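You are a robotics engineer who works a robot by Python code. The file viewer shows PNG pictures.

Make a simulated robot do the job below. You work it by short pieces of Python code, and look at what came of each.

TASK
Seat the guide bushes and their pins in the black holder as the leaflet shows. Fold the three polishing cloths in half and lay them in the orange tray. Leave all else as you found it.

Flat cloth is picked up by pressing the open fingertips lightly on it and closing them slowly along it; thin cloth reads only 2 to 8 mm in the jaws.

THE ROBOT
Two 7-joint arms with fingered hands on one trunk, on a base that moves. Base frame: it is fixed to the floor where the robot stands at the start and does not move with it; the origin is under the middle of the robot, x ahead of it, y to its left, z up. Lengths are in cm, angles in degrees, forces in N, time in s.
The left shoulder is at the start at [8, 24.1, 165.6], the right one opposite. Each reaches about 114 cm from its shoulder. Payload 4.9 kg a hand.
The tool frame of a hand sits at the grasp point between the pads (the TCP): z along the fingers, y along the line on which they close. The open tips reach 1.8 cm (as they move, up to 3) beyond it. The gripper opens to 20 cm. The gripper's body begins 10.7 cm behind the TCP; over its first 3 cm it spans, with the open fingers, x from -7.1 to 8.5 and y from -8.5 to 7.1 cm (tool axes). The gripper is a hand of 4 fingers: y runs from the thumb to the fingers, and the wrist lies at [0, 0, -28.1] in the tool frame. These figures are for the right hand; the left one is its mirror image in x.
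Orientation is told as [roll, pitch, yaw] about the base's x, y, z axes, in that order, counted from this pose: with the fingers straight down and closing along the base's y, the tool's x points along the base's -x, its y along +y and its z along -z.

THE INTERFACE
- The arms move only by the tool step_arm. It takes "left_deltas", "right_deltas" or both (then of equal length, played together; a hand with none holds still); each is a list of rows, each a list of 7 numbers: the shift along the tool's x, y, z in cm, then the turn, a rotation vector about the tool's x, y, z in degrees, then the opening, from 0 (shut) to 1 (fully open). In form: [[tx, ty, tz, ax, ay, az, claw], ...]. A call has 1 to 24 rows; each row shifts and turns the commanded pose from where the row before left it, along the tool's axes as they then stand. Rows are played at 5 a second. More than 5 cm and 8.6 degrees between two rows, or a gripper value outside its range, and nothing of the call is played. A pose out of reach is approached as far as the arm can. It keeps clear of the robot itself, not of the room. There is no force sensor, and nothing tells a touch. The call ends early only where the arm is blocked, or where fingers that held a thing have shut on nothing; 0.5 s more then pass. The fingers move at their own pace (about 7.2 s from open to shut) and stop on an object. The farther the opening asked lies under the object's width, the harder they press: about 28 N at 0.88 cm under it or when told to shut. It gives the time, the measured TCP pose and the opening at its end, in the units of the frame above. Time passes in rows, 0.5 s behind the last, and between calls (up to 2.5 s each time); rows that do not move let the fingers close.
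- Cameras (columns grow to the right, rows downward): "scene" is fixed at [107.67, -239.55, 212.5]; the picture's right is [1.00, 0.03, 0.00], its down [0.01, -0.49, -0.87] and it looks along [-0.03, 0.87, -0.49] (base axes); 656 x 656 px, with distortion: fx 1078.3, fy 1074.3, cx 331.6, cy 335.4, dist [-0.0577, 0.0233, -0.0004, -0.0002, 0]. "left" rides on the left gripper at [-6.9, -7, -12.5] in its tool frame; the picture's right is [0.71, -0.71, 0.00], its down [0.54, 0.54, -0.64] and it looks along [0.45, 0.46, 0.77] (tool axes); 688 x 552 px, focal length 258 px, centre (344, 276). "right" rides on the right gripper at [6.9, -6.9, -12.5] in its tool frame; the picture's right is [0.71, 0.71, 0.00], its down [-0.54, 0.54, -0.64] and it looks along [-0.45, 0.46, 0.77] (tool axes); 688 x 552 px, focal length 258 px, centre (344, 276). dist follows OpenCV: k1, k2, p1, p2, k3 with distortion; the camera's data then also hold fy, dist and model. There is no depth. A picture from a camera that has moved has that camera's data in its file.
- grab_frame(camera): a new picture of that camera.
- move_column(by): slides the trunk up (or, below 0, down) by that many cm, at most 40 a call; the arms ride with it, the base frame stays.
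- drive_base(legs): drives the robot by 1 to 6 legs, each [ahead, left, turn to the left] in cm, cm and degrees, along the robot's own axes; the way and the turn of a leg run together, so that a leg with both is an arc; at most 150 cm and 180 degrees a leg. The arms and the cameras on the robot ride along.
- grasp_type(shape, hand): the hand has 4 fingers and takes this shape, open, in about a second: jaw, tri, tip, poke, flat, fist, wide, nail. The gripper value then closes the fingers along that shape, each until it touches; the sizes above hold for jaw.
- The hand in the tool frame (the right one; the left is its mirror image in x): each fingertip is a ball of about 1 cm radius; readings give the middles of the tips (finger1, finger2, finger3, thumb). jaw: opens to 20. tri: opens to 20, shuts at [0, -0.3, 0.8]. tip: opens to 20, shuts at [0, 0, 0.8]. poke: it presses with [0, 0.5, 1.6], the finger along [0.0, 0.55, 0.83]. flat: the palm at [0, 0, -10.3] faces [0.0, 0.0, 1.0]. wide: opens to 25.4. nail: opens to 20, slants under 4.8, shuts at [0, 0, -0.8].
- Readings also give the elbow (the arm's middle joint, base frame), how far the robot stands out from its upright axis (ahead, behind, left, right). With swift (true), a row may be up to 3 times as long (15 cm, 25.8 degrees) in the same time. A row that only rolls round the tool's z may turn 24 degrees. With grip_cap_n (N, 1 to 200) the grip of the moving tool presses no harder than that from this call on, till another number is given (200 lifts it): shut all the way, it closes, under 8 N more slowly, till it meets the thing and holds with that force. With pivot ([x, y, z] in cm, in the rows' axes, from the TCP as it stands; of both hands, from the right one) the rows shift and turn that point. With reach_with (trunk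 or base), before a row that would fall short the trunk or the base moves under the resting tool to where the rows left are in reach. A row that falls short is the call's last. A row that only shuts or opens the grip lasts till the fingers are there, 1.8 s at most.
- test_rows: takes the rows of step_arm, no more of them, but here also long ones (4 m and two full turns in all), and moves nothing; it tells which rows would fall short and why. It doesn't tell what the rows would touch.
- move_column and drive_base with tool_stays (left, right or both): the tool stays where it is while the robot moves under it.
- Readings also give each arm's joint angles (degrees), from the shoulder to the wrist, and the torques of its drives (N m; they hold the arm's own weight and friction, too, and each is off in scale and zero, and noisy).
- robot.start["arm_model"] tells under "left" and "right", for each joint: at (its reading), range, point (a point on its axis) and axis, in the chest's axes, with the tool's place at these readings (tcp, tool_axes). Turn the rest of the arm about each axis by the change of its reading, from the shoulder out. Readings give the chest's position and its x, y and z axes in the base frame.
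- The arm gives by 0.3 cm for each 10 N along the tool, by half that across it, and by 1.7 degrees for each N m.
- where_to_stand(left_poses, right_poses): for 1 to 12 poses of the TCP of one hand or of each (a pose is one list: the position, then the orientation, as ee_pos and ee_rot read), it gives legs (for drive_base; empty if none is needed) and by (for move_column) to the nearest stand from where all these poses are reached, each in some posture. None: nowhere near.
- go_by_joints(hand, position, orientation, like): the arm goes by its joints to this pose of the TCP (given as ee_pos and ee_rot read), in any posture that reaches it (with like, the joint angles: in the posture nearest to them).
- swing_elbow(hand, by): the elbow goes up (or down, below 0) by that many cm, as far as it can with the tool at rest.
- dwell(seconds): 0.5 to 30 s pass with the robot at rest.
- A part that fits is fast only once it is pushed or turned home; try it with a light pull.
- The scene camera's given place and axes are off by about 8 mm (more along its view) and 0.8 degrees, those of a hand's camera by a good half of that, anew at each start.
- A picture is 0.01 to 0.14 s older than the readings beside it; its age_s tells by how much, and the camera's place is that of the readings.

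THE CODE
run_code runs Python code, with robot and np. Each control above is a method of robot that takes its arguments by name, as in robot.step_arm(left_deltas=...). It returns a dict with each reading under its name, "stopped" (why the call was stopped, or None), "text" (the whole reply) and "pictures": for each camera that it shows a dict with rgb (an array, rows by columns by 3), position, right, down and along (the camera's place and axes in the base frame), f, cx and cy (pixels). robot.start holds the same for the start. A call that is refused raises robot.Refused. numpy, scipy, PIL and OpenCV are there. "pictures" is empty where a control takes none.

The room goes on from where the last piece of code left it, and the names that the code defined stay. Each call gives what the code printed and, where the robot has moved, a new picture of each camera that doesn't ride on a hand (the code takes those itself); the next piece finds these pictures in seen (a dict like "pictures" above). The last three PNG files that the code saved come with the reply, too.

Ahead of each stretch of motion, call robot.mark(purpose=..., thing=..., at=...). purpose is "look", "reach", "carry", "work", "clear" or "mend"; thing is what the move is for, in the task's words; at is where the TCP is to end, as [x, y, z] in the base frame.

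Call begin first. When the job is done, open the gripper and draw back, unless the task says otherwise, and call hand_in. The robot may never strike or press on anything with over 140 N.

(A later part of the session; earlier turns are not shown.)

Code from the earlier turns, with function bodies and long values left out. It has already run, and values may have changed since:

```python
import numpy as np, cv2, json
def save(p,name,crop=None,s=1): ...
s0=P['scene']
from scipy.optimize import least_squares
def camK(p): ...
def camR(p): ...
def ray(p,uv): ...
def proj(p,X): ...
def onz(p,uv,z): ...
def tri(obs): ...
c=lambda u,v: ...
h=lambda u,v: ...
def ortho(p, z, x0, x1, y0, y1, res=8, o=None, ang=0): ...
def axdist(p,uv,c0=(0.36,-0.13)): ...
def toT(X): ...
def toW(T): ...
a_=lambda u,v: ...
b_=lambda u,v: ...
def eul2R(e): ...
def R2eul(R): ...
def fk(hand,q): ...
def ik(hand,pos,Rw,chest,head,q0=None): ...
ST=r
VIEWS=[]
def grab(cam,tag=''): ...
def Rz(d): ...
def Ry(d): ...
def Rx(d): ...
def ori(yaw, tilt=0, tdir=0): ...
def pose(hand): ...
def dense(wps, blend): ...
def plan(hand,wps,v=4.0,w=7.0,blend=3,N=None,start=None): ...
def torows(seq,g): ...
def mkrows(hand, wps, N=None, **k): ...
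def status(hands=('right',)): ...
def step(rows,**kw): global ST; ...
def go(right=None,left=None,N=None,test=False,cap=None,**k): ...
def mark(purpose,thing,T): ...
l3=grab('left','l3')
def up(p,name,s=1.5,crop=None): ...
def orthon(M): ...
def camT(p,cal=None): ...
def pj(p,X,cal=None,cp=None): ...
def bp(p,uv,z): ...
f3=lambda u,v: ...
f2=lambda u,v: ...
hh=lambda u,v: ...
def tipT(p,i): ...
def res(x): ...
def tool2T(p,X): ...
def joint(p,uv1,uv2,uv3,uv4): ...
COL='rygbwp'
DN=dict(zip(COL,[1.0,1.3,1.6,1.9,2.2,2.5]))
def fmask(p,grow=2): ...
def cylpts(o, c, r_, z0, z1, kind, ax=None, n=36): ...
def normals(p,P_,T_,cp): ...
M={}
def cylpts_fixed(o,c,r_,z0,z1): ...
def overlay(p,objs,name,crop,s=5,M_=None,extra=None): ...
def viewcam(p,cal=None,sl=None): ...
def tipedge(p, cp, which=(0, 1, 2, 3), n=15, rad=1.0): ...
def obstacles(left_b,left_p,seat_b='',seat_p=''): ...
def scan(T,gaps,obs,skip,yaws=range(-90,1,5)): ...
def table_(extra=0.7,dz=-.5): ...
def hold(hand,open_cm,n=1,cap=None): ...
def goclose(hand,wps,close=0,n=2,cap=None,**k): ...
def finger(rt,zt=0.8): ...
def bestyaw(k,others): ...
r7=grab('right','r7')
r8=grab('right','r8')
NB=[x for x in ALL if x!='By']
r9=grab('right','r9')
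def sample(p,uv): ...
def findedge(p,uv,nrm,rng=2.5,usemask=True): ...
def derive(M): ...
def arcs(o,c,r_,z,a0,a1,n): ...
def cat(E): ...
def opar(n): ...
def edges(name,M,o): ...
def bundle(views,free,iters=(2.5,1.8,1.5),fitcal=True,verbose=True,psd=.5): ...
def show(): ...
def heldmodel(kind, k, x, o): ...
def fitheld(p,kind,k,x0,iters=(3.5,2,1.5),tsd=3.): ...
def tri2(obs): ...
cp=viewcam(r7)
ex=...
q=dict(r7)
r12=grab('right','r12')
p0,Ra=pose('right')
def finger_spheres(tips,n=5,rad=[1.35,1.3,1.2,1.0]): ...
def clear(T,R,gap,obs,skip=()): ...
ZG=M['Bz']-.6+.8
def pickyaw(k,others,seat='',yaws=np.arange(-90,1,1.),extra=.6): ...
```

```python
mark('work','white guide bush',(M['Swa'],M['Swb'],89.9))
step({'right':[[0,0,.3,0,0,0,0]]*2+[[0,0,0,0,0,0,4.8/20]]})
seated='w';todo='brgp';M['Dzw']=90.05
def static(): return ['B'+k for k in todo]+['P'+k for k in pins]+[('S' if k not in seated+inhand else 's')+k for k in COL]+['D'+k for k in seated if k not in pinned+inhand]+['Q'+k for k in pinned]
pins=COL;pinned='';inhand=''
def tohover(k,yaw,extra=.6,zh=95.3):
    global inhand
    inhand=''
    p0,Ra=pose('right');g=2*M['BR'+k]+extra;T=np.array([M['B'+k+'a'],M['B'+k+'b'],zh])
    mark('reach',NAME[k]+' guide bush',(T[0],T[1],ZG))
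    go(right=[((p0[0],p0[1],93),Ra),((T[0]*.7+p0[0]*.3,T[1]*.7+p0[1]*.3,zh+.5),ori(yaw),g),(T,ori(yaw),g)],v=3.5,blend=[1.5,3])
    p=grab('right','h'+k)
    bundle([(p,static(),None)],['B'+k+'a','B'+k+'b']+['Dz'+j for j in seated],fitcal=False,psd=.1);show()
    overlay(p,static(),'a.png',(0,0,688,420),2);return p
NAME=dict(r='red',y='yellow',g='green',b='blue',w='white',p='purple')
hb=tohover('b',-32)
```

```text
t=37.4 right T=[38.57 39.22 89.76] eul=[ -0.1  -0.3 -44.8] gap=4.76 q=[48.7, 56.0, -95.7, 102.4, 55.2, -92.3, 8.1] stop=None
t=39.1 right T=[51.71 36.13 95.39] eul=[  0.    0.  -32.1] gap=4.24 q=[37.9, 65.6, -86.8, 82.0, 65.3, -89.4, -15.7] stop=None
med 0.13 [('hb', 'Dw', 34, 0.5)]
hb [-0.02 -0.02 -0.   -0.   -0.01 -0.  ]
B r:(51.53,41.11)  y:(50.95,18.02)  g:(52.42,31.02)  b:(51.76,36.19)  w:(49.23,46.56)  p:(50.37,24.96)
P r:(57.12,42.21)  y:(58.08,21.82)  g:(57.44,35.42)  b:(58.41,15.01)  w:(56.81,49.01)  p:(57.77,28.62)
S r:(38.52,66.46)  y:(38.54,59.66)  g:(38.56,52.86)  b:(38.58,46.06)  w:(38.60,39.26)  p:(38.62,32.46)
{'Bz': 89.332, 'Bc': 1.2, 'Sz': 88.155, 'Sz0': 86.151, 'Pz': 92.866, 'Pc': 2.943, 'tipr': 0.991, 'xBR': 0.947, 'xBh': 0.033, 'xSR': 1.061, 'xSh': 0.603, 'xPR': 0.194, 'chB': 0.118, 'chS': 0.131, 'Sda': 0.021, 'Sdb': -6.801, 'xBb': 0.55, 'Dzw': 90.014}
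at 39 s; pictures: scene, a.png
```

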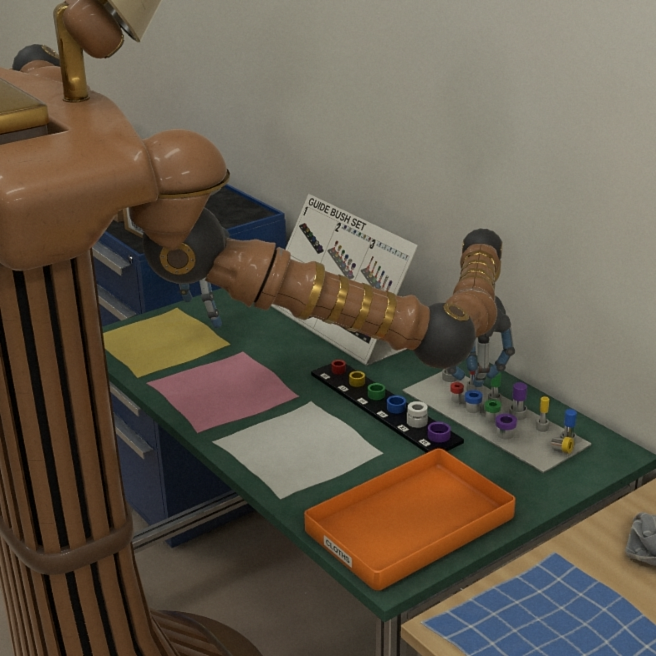

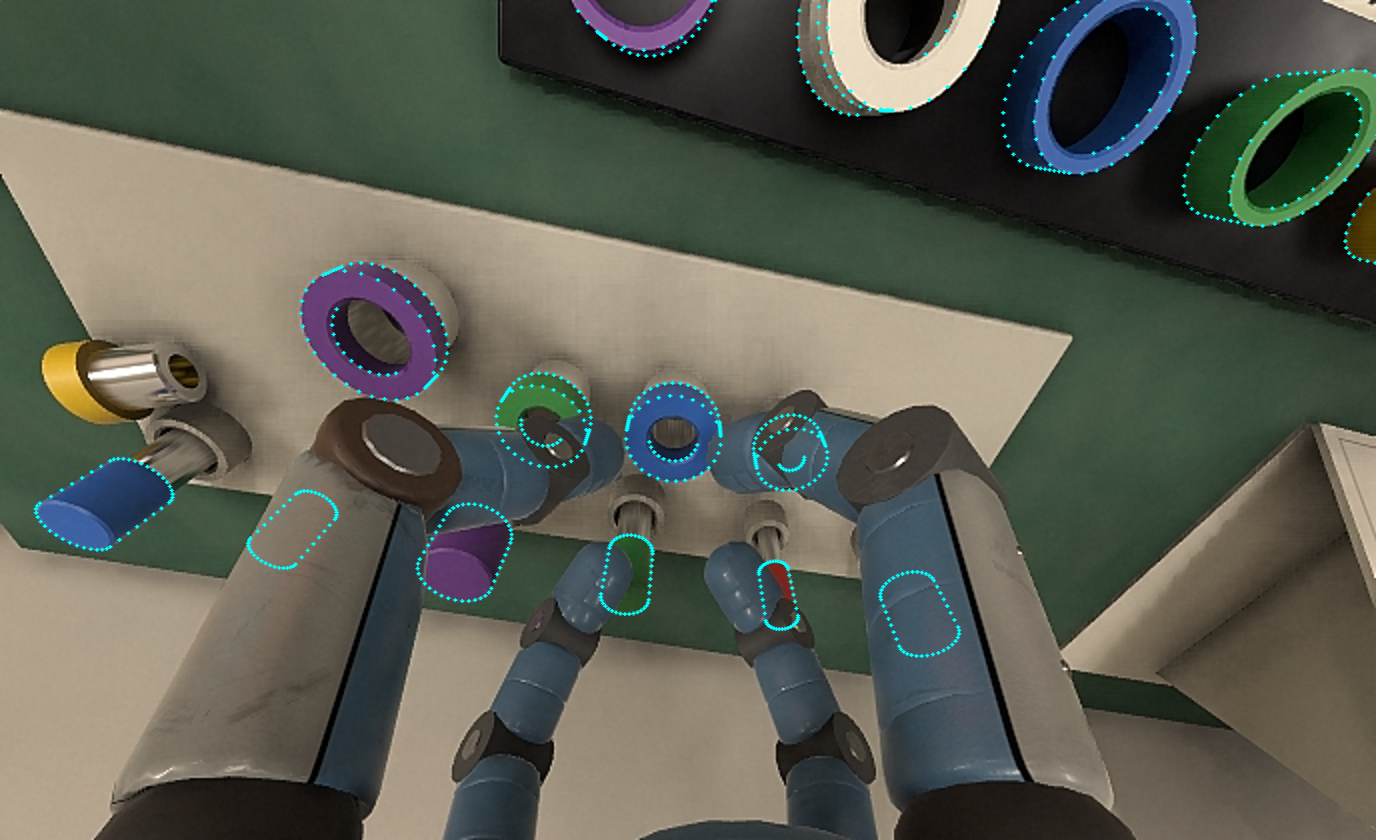

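```python
def pickbush(k,yaw,pyaw=-45):
    global todo,inhand
    p0,Ra=pose('right');T=np.array([M['B'+k+'a'],M['B'+k+'b'],ZG])
    goclose('right',[((T[0],T[1],p0[2]-1.5),ori(yaw)),(T,ori(yaw))],v=2,n=1,cap=5,blend=.5)
    tp=np.array(ST['right_fingertips']);print(tp.tolist())
    rr=np.hypot(tp[:,0],tp[:,1])
    p=grab('right','g'+k)
    if abs(rr.mean()-(M['BR'+k]+.75))>.2 or np.abs(tp[:,2]-.8).max()>.3:
        print('GRIP NOT AS EXPECTED');save(p,'a.png',(220,170,480,380),5);return None
    todo=todo.replace(k,'');inhand=k
    p0,Ra=pose('right');S=np.array([M['S'+k+'a'],M['S'+k+'b']]);mark('carry',NAME[k]+' guide bush',(S[0],S[1],90))
    go(right=[((p0[0],p0[1],95.2),Ra),((S[0]+1.0,S[1],95.6),ori(pyaw)),((S[0],S[1],93.2),ori(pyaw))],v=3,w=6.5,blend=[2,1.5])
    return look_held('B',k)
def look_held(kind,k,dz=None):
    p=grab('right','c'+k);bundle([(p,static(),None)],[],fitcal=False)
    p0,Ra=pose('right');dz=(-.2 if kind=='B' else PDZ) if dz is None else dz
    x,ax=fitheld(p,kind,k,[p0[0],p0[1],p0[2]+dz,0,0]);L_=3.95 if kind=='B' else 7.5
    bot=x[:3]-L_*ax;print('foot',bot,'off',bot[:2]-[M['S'+k+'a'],M['S'+k+'b']],'top off',x[:2]-[M['S'+k+'a'],M['S'+k+'b']])
    overlay(p,['s'+k],'a.png',(270,170,400,310),8,extra=heldmodel(kind,k,x,viewcam(p)[0])[0]);return x,ax,bot
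H=pickbush('b',-32)
```

```text
t=41.3 right T=[51.8  36.17 89.46] eul=[  0.   -0.1 -32.2] gap=3.08 q=[36.8, 62.4, -89.2, 77.3, 62.7, -84.6, -17.6] stop=None
[[2.73, 0.0, 0.97], [-0.06, 2.71, 0.86], [-2.62, 0.0, 0.74], [0.02, -2.47, 0.76]]
t=43.6 right T=[38.57 46.05 93.26] eul=[  0.2   0.3 -44.8] gap=3.19 q=[40.7, 57.5, -92.0, 103.2, 57.9, -94.9, 15.1] stop=None
med 0.125 []
cb [-0.06  0.01  0.01  0.02 -0.03 -0.02]
held top [38.64 46.12 93.16] tilt [0.14 0.39] sd [0.03 0.01 0.04 0.5  0.4 ] res 0.26 90
foot [38.61 46.13 89.21] off [0.03 0.08] top off [0.06 0.07]
at 44 s; pictures: scene, a.png
```

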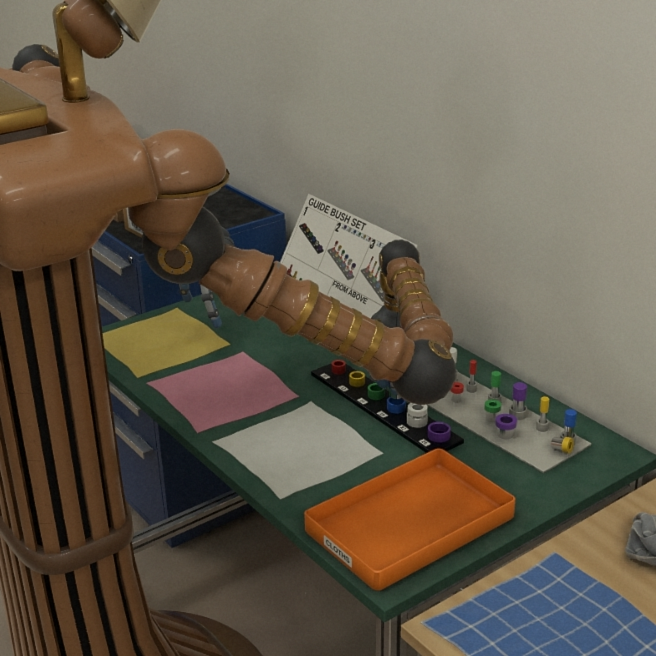

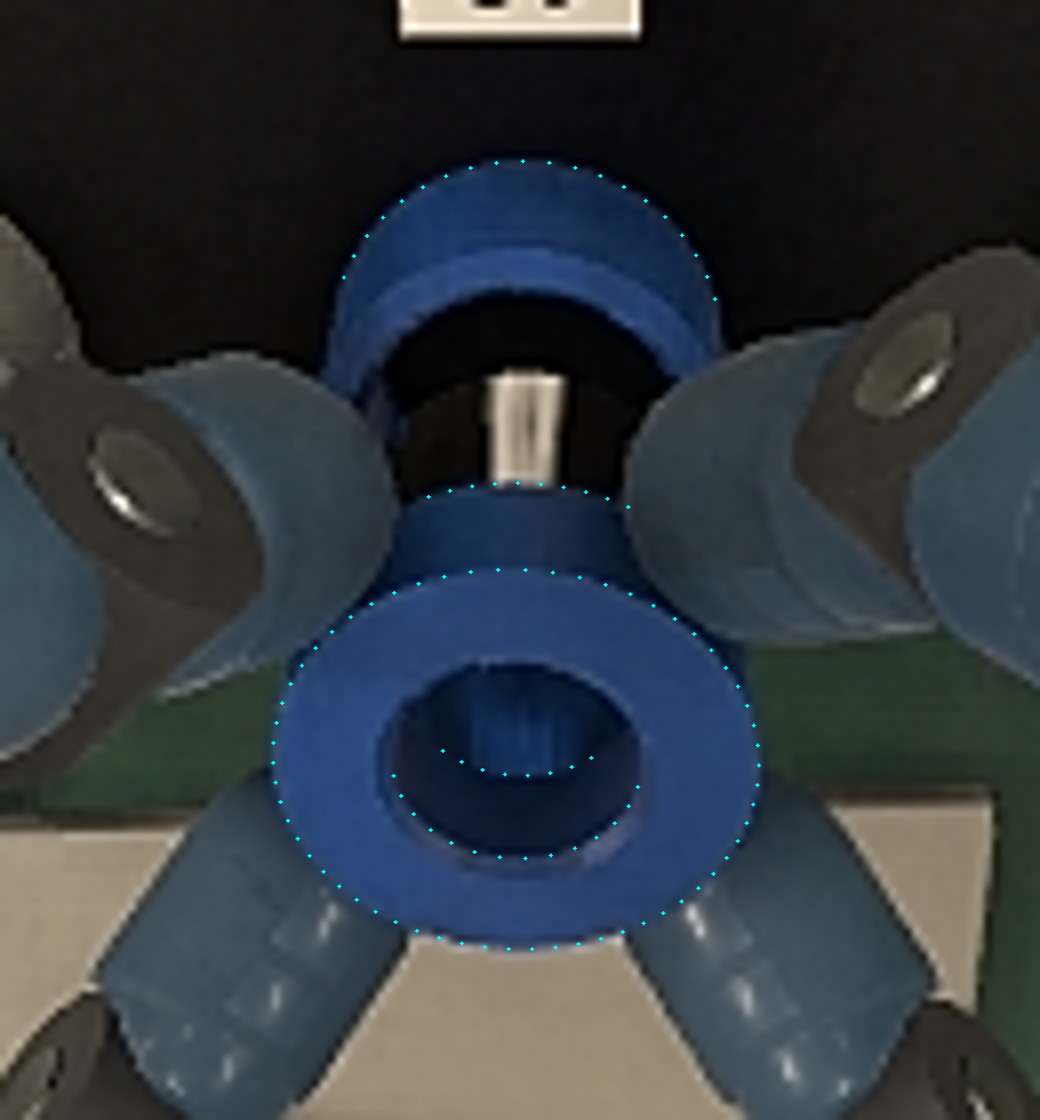

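```python
def seatbush(k,H,press=.3):
    global seated,inhand
    x,ax,bot=H;S=np.array([M['S'+k+'a'],M['S'+k+'b']]);p0,Ra=pose('right')
    off=.7*(bot[:2]-S)+.3*(x[:2]-S);T=p0[:2]-off;zt=p0[2]-(x[2]-90.05)-press
    mark('work',NAME[k]+' guide bush',(T[0],T[1],zt))
    go(right=[((T[0],T[1],p0[2]-.6),Ra),((T[0],T[1],zt),Ra)],v=.8,blend=.2)
    x,ax,bot=look_held('B',k,dz=x[2]-p0[2]+.08)
    if x[2]>90.22: print('NOT HOME');return False
    mark('clear',NAME[k]+' guide bush',(T[0],T[1],93))
    step({'right':[[0,0,0,0,0,0,(2*M['BR'+k]+.6)/20]]})
    seated+=k;inhand='';M['Dz'+k]=90.08;return True
if seatbush('b',H): hr=tohover('r',-22)
```

```text
t=45.1 right T=[38.52 46.   90.02] eul=[  0.2   0.3 -44.8] gap=3.08 q=[40.9, 55.5, -93.8, 100.7, 55.5, -92.5, 13.5] stop=None
med 0.13 []
cb [-0.05  0.03  0.03  0.02 -0.03 -0.02]
held top [38.59 46.07 89.94] tilt [-0.02 -0.31] sd [0.03 0.01 0.04 0.49 0.4 ] res 0.25 92
foot [38.61 46.07 85.99] off [0.03 0.01] top off [0.01 0.01]
t=46.3 right T=[38.5  45.99 89.87] eul=[  0.2   0.3 -44.8] gap=4.46 q=[41.0, 55.4, -93.9, 100.7, 55.4, -92.4, 13.5] stop=None
t=48.3 right T=[51.52 41.11 95.35] eul=[  0.    0.  -21.8] gap=3.56 q=[33.5, 66.3, -87.6, 81.5, 66.1, -88.7, -21.7] stop=None
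med 0.13 [('hr', 'Dw', 23, 0.63), ('hr', 'Db', 62, 0.49)]
hr [-0.    0.   -0.01 -0.03  0.01  0.  ]
B r:(51.54,41.12)  y:(50.95,18.02)  g:(52.42,31.02)  b:(51.76,36.19)  w:(49.23,46.56)  p:(50.37,24.96)
P r:(57.12,42.21)  y:(58.08,21.82)  g:(57.44,35.42)  b:(58.41,15.01)  w:(56.81,49.01)  p:(57.77,28.62)
S r:(38.52,66.46)  y:(38.54,59.66)  g:(38.56,52.86)  b:(38.58,46.06)  w:(38.60,39.26)  p:(38.62,32.46)
{'Bz': 89.332, 'Bc': 1.2, 'Sz': 88.155, 'Sz0': 86.151, 'Pz': 92.866, 'Pc': 2.943, 'tipr': 0.991, 'xBR': 0.947, 'xBh': 0.033, 'xSR': 1.061, 'xSh': 0.603, 'xPR': 0.194, 'chB': 0.118, 'chS': 0.131, 'Sda': 0.021, 'Sdb': -6.801, 'xBb': 0.55, 'Dzw': 90.038, 'Dzb': 89.972}
at 48 s; pictures: scene, a.png
```

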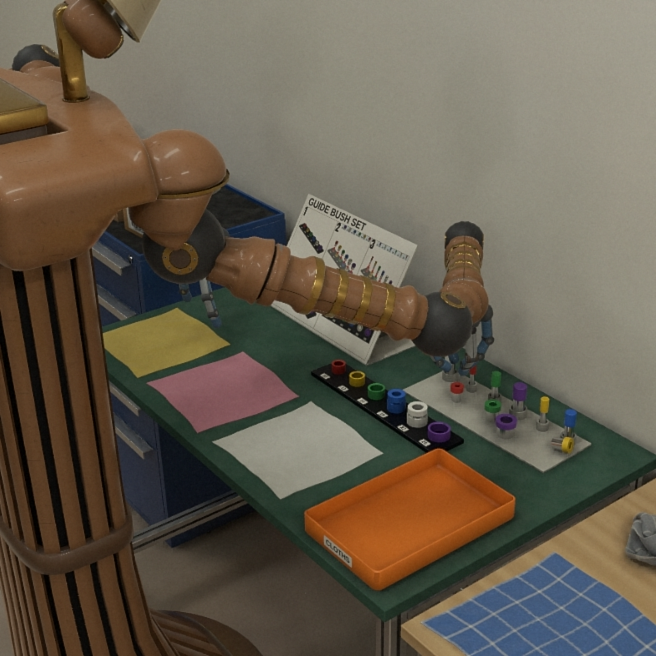

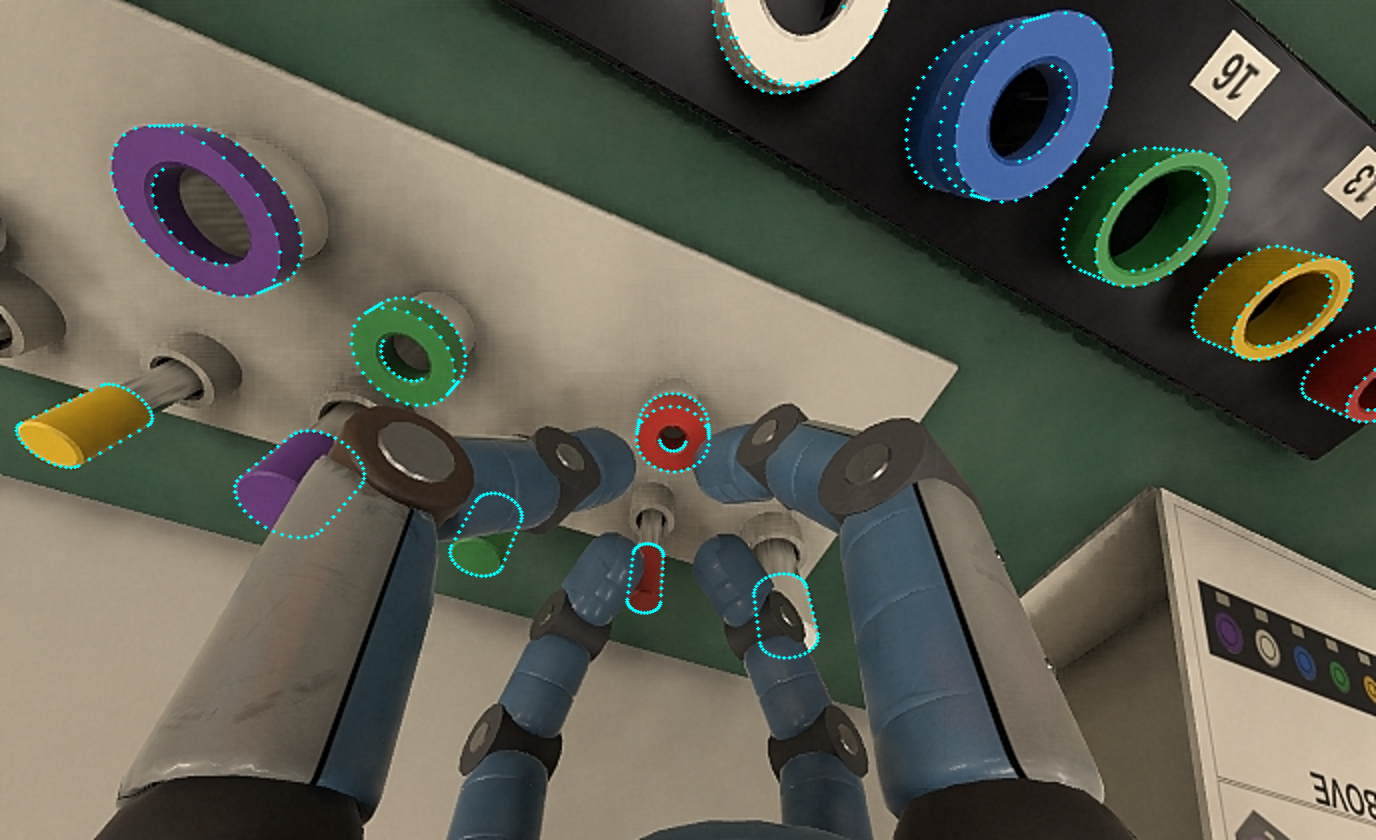

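```python
X,e=tri2([(hr,hh(1160,489)),(r9,hh(1186,552)),(hb,hh(1311,424)),(r8,hh(1073,596))]);print(X,e)
def lineres(x):
    out=[]
    for p,uv in [(hr,hh(1211,840)),(r9,hh(1322,1090)),(hb,hh(1376,625))]:
        o,R=viewcam(p);v=R@np.array([(uv[0]-344)/p['f'],(uv[1]-276)/p['f'],1]);n=np.cross(v,X-o);out.append(n@np.array([x[0],x[1],1])/np.linalg.norm(n))
    return out
s=least_squares(lineres,[.4,0]);print(s.x,s.fun)
print([toT(onz(s0,(264,302),85.3))], bp(l3,hh(1376-476,1104-626),85.3), bp(l3,hh(1376-1016,1104-603),85.3))
```

```text
[46.13 66.25 84.97] [np.float64(1.8), np.float64(1.1), np.float64(1.0), np.float64(0.2)]
[ 0.5  -0.15] [-0.02  0.    0.02]
[array([ 45.1 , 104.53,  85.3 ])] [ 45.27 107.94  85.3 ] [44.97 66.38 85.3 ]
at 48 s; pictures: none, as the robot has not moved
```

```python
def pickbush(k,yaw,pyaw=-45):
    global todo,inhand
    p0,Ra=pose('right');T=np.array([M['B'+k+'a'],M['B'+k+'b'],ZG])
    goclose('right',[((T[0],T[1],p0[2]-1.5),ori(yaw)),(T,ori(yaw))],v=2,n=1,cap=5,blend=.5)
    tp=np.array(ST['right_fingertips']);print(tp.tolist())
    rr=np.hypot(tp[:,0],tp[:,1])
    p=grab('right','g'+k)
    if abs(rr.mean()-(M['BR'+k]+.75))>.2 or np.abs(tp[:,2]-.8).max()>.3:
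        print('GRIP NOT AS EXPECTED');save(p,'a.png',(220,170,480,380),5);return None
    todo=todo.replace(k,'');inhand=k
    p0,Ra=pose('right');S=np.array([M['S'+k+'a'],M['S'+k+'b']]);mark('carry',NAME[k]+' guide bush',(S[0],S[1],90))
    via=[((41.5,52,95.8),ori(pyaw))] if S[1]>56 else []
    go(right=[((p0[0],p0[1],95.4),Ra)]+via+[((S[0]+.3,S[1]-.3,95.6),ori(pyaw)),((S[0],S[1],93.2),ori(pyaw))],v=3.5,w=6.5,blend=[2]+[5]*len(via)+[1.5])
    return look_held('B',k)
H=pickbush('r',-22)
```

```text
t=50.6 right T=[51.55 41.12 89.47] eul=[  0.    0.  -21.9] gap=2.57 q=[32.5, 63.0, -90.0, 76.9, 63.5, -84.0, -23.6] stop=None
[[2.21, 0.0, 0.8], [0.01, 2.2, 0.86], [-2.2, 0.0, 0.8], [-0.01, -2.24, 0.79]]
t=53.5 right T=[38.56 66.47 93.17] eul=[ -0.1  -0.3 -45.1] gap=2.52 q=[13.2, 59.1, -85.7, 89.0, 58.6, -93.2, 27.5] stop=None
med 0.185 []
cr [-0.01 -0.01 -0.05  0.04 -0.    0.02]
held top [38.58 66.47 93.07] tilt [-0.1  -0.78] sd [0.04 0.01 0.05 0.7  0.57] res 0.24 83
foot [38.64 66.46 89.12] off [0.12 0.  ] top off [0.07 0.01]
at 53 s; pictures: scene, a.png
```

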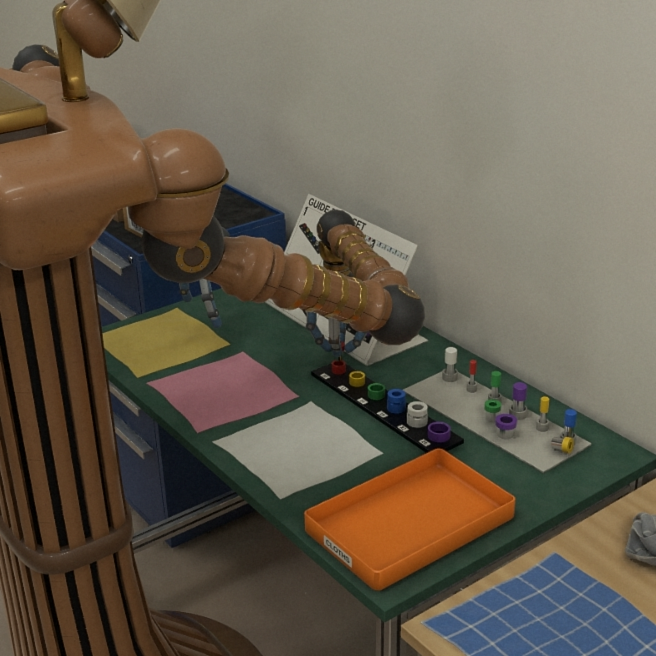

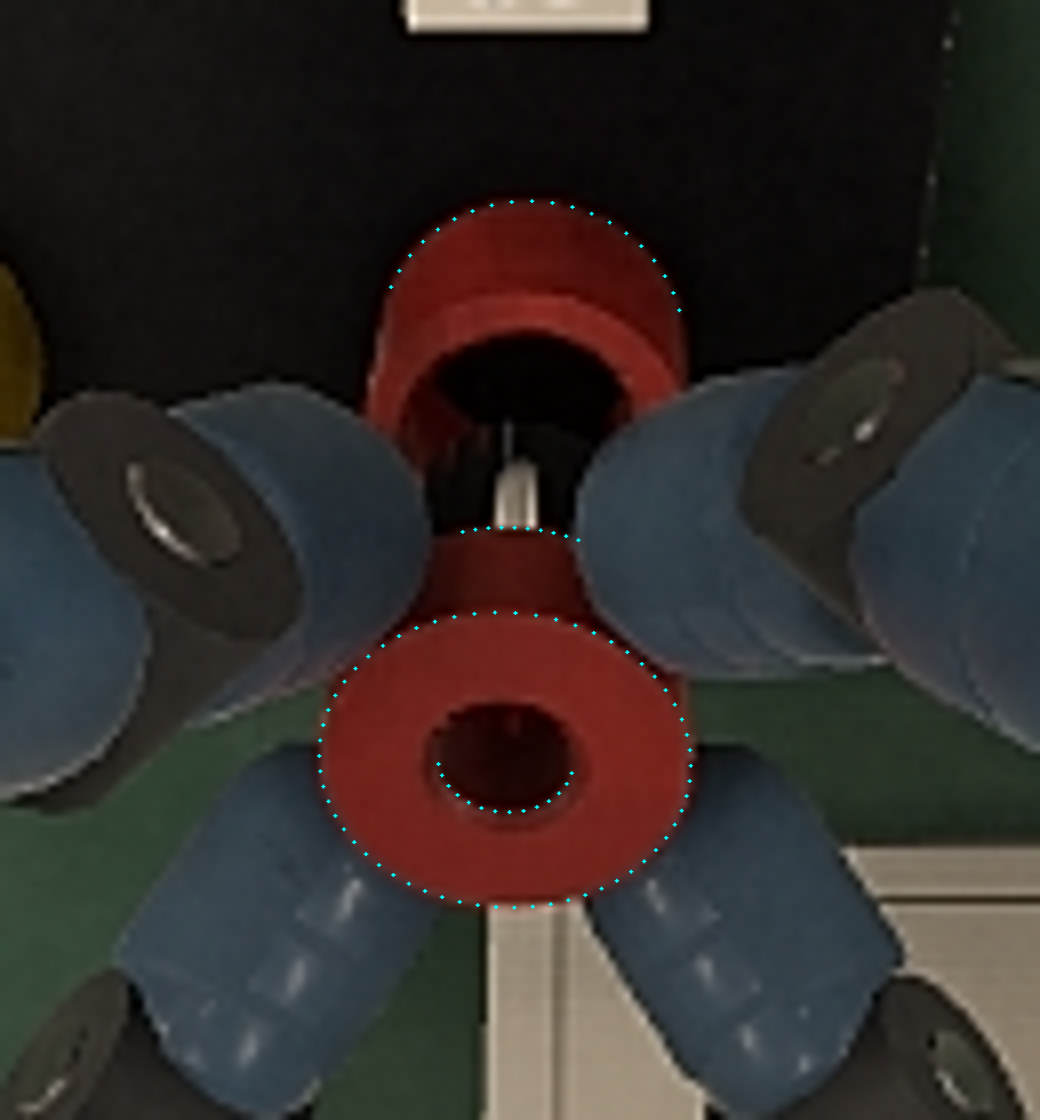

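```python
def tohover(k,yaw,extra=.6,zh=95.3):
    global inhand
    inhand=''
    p0,Ra=pose('right');g=2*M['BR'+k]+extra;T=np.array([M['B'+k+'a'],M['B'+k+'b'],zh])
    mark('reach',NAME[k]+' guide bush',(T[0],T[1],ZG))
    via=[((41.5,52,95.5),Ra,g)] if p0[1]>56 else []
    q0=via[0][0] if via else p0
    go(right=[((p0[0],p0[1],94),Ra)]+via+[((T[0]*.7+q0[0]*.3,T[1]*.7+q0[1]*.3,zh+.5),ori(yaw),g),(T,ori(yaw),g)],v=4,blend=[2]+[5]*len(via)+[3])
    p=grab('right','h'+k)
    bundle([(p,static(),None)],['B'+k+'a','B'+k+'b']+['Dz'+j for j in seated],fitcal=False,psd=.1);show()
    overlay(p,static(),'a.png',(0,0,688,420),2);return p
if seatbush('r',H): hg=tohover('g',-73)
```

```text
t=55.0 right T=[38.54 66.49 89.98] eul=[ -0.1  -0.2 -45.1] gap=2.52 q=[12.9, 57.0, -86.7, 86.5, 56.6, -90.9, 26.1] stop=None
med 0.135 []
cr [ 0.02  0.   -0.03  0.06 -0.    0.01]
held top [38.58 66.49 89.96] tilt [-0.36  0.12] sd [0.04 0.01 0.05 0.65 0.55] res 0.24 84
foot [38.57 66.46 86.01] off [0.05 0.  ] top off [0.06 0.03]
t=56.1 right T=[38.52 66.46 89.83] eul=[ -0.1  -0.3 -45.1] gap=3.41 q=[13.0, 56.9, -86.9, 86.6, 56.4, -90.8, 26.1] stop=None
t=59.0 right T=[52.34 30.94 95.15] eul=[ -0.    0.1 -73.2] gap=4.07 q=[41.1, 62.0, -81.8, 80.3, 61.1, -92.4, 18.3] stop=None
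med 0.14 []
hg [-0.04  0.04  0.01  0.07 -0.07 -0.04]
B r:(51.54,41.12)  y:(50.95,18.02)  g:(52.43,31.01)  b:(51.76,36.19)  w:(49.23,46.56)  p:(50.37,24.96)
P r:(57.12,42.21)  y:(58.08,21.82)  g:(57.44,35.42)  b:(58.41,15.01)  w:(56.81,49.01)  p:(57.77,28.62)
S r:(38.52,66.46)  y:(38.54,59.66)  g:(38.56,52.86)  b:(38.58,46.06)  w:(38.60,39.26)  p:(38.62,32.46)
{'Bz': 89.332, 'Bc': 1.2, 'Sz': 88.155, 'Sz0': 86.151, 'Pz': 92.866, 'Pc': 2.943, 'tipr': 0.991, 'xBR': 0.947, 'xBh': 0.033, 'xSR': 1.061, 'xSh': 0.603, 'xPR': 0.194, 'chB': 0.118, 'chS': 0.131, 'Sda': 0.021, 'Sdb': -6.801, 'xBb': 0.55, 'Dzw': 90.038, 'Dzb': 89.972, 'Dzr': 90.08}
at 59 s; pictures: scene, a.png
```

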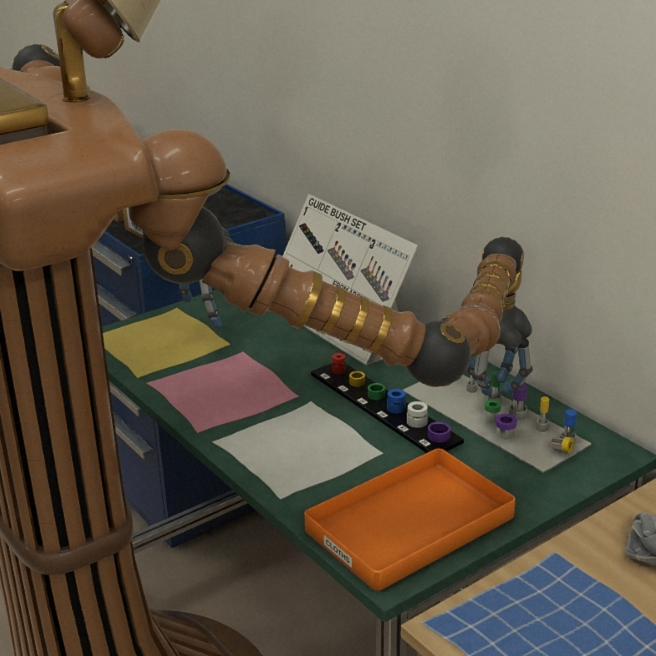

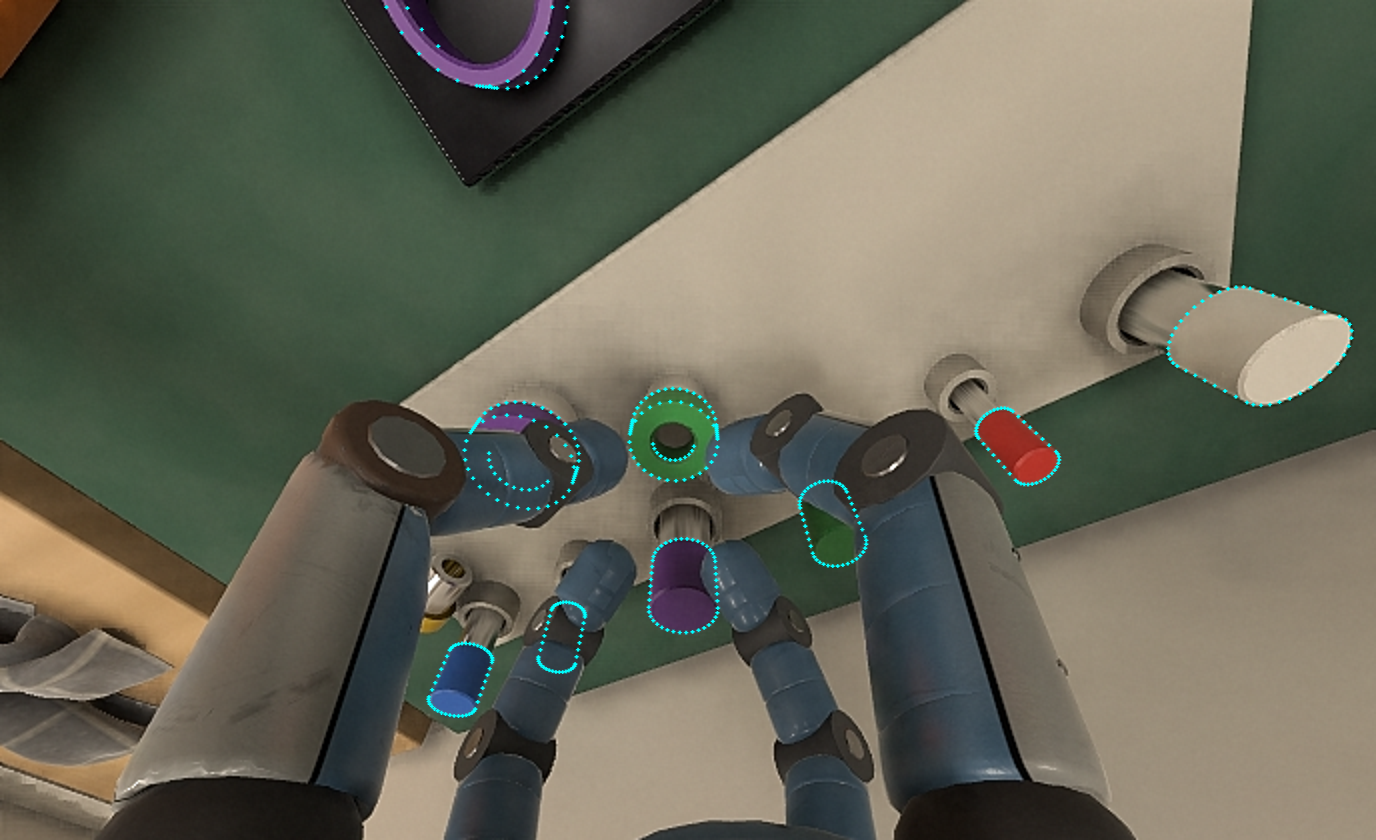

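```python
H=pickbush('g',-73)
```

```text
t=61.0 right T=[52.46 31.05 89.58] eul=[  0.    0.  -73.1] gap=3.04 q=[40.0, 59.2, -83.8, 75.7, 58.6, -87.7, 16.4] stop=None
[[2.47, -0.06, 0.76], [-0.04, 2.52, 0.82], [-2.5, -0.03, 0.85], [-0.07, -2.48, 0.77]]
t=63.7 right T=[38.47 52.83 93.22] eul=[  0.1   0.1 -44.9] gap=3.08 q=[32.0, 57.7, -90.6, 100.1, 58.0, -94.6, 20.5] stop=None
med 0.14 [('cg', 'sr', 19, 0.64), ('cg', 'Dw', 42, 0.51)]
cg [-0.02  0.11  0.04  0.    0.01 -0.08]
held top [38.53 52.88 93.08] tilt [0.22 0.13] sd [0.03 0.01 0.05 0.57 0.48] res 0.26 86
foot [38.52 52.9  89.13] off [-0.04  0.04] top off [-0.03  0.02]
at 64 s; pictures: scene, a.png
```

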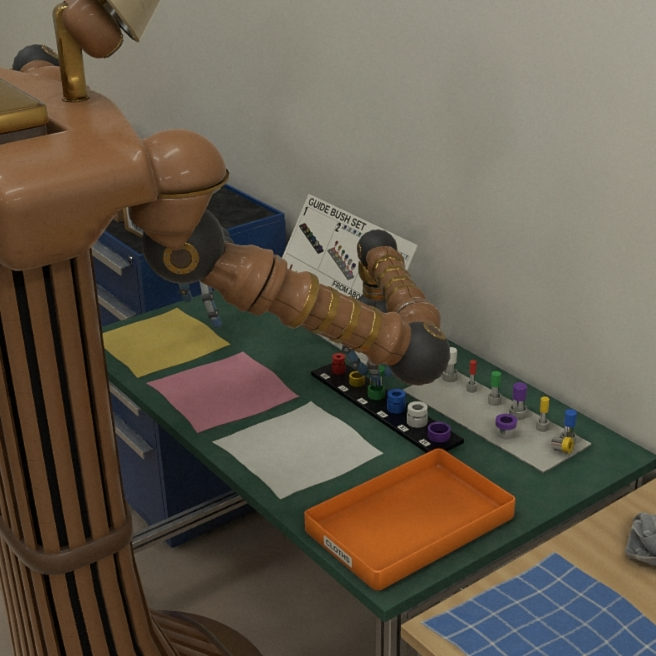

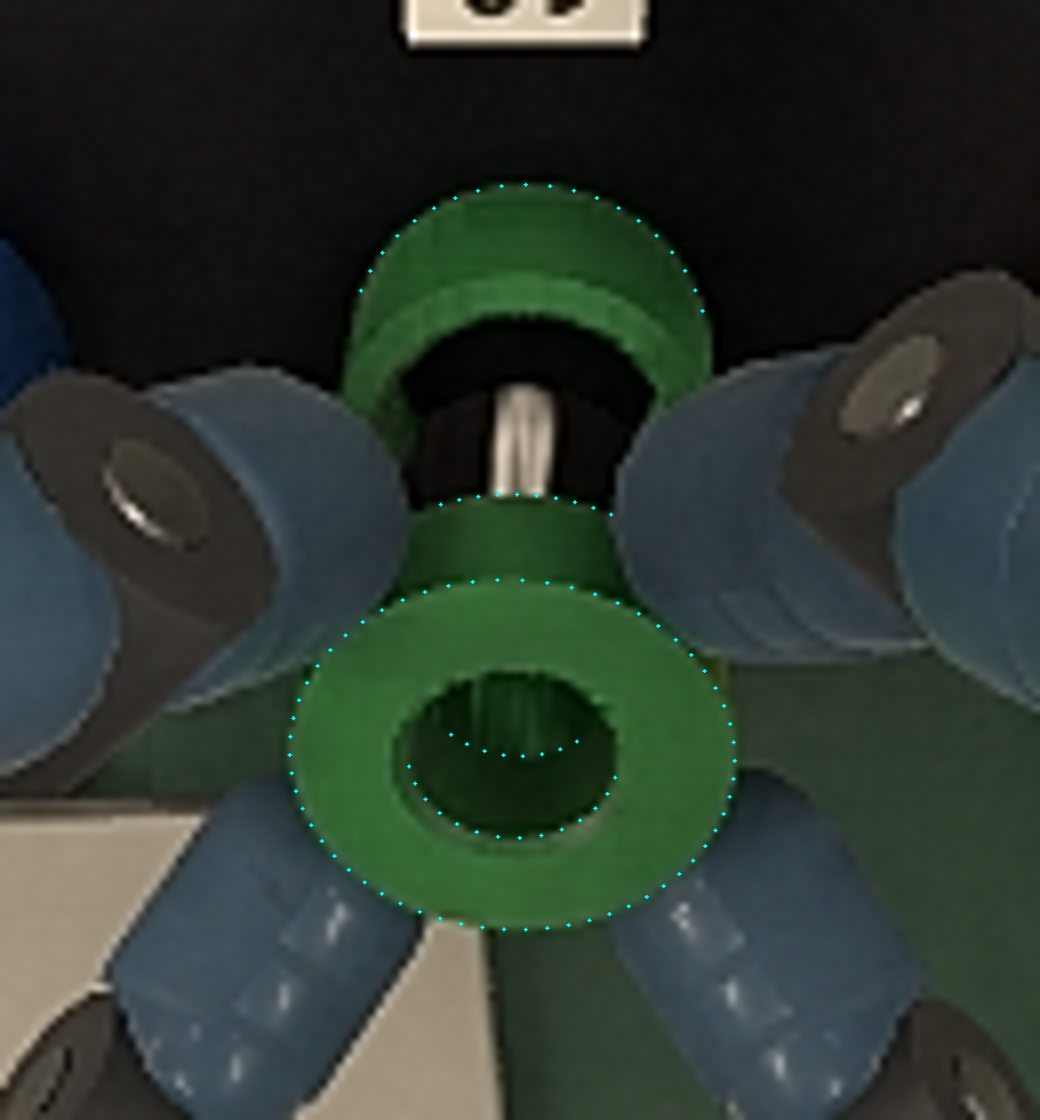

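```python
py=pickyaw('p','',yaws=np.arange(-50,-30,1.));print(py)
if seatbush('g',H): hp=tohover('p',py[1])
```

```text
('p', -40.0, (0.85, 'Pp'))
t=65.0 right T=[38.52 52.77 90.12] eul=[  0.1   0.1 -45. ] gap=3.09 q=[32.1, 55.8, -92.0, 97.6, 55.8, -92.3, 19.0] stop=None
med 0.26 [('cg', 'sr', 19, 0.78), ('cg', 'Dw', 46, 0.63)]
cg [ 0.03  0.12  0.07  0.02  0.02 -0.08]
held top [38.54 52.83 90.08] tilt [0.43 0.25] sd [0.03 0.01 0.04 0.53 0.42] res 0.26 91
foot [38.52 52.86 86.13] off [-0.04 -0.  ] top off [-0.02 -0.03]
t=66.2 right T=[38.49 52.77 89.86] eul=[  0.1   0.2 -45. ] gap=3.95 q=[32.2, 55.6, -92.2, 97.6, 55.6, -92.1, 18.9] stop=None
t=68.7 right T=[50.43 24.96 95.35] eul=[ -0.    0.2 -39.6] gap=4.91 q=[48.3, 65.9, -87.9, 83.3, 65.9, -89.0, -16.9] stop=None
med 0.19 []
hp [-0.   -0.   -0.01  0.01 -0.03 -0.02]
B r:(51.54,41.12)  y:(50.95,18.02)  g:(52.43,31.01)  b:(51.76,36.19)  w:(49.23,46.56)  p:(50.36,24.96)
P r:(57.12,42.21)  y:(58.08,21.82)  g:(57.44,35.42)  b:(58.41,15.01)  w:(56.81,49.01)  p:(57.77,28.62)
S r:(38.52,66.46)  y:(38.54,59.66)  g:(38.56,52.86)  b:(38.58,46.06)  w:(38.60,39.26)  p:(38.62,32.46)
{'Bz': 89.332, 'Bc': 1.2, 'Sz': 88.155, 'Sz0': 86.151, 'Pz': 92.866, 'Pc': 2.943, 'tipr': 0.991, 'xBR': 0.947, 'xBh': 0.033, 'xSR': 1.061, 'xSh': 0.603, 'xPR': 0.194, 'chB': 0.118, 'chS': 0.131, 'Sda': 0.021, 'Sdb': -6.801, 'xBb': 0.55, 'Dzw': 89.97, 'Dzb': 89.966, 'Dzr': 90.08, 'Dzg': 90.08}
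at 69 s; pictures: scene, a.png
```

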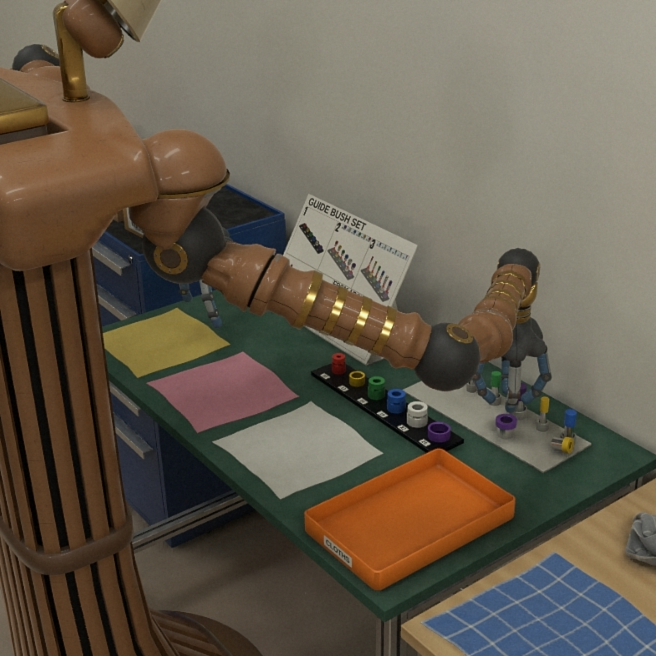

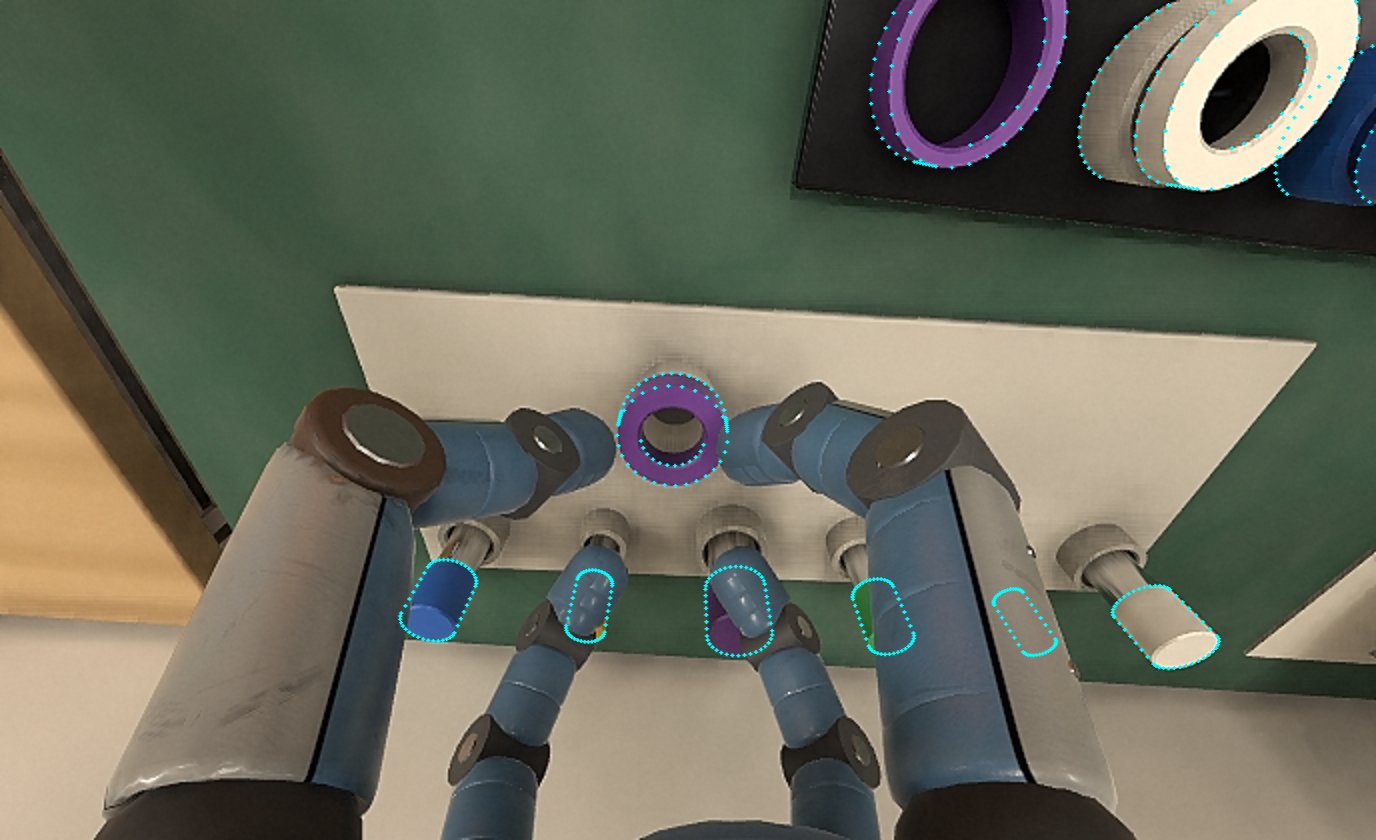

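```python
H=pickbush('p',-40)
cpu=VIEWS[-1];overlay(cpu,static(),'b.png',(0,100,688,420),2);
```

```text
t=71.1 right T=[50.43 24.98 89.51] eul=[ -0.1  -0.4 -40.2] gap=3.98 q=[47.5, 62.7, -90.5, 79.3, 62.7, -84.4, -17.9] stop=None
[[2.94, -0.03, 0.96], [-0.01, 2.97, 0.81], [-2.89, -0.02, 0.84], [0.04, -3.05, 0.8]]
t=73.0 right T=[38.6  32.45 93.27] eul=[  0.1   0.2 -44.7] gap=3.96 q=[55.9, 59.2, -94.7, 105.4, 59.1, -93.6, 3.1] stop=None
med 0.215 [('cp', 'Dg', 37, 0.73)]
cp [ 0.07 -0.02 -0.02  0.04  0.02 -0.04]
held top [38.62 32.45 93.16] tilt [0.73 0.1 ] sd [0.03 0.01 0.04 0.45 0.38] res 0.25 89
foot [38.61 32.5  89.21] off [-0.01  0.04] top off [-0.01 -0.01]
at 73 s; pictures: scene, a.png, b.png
```

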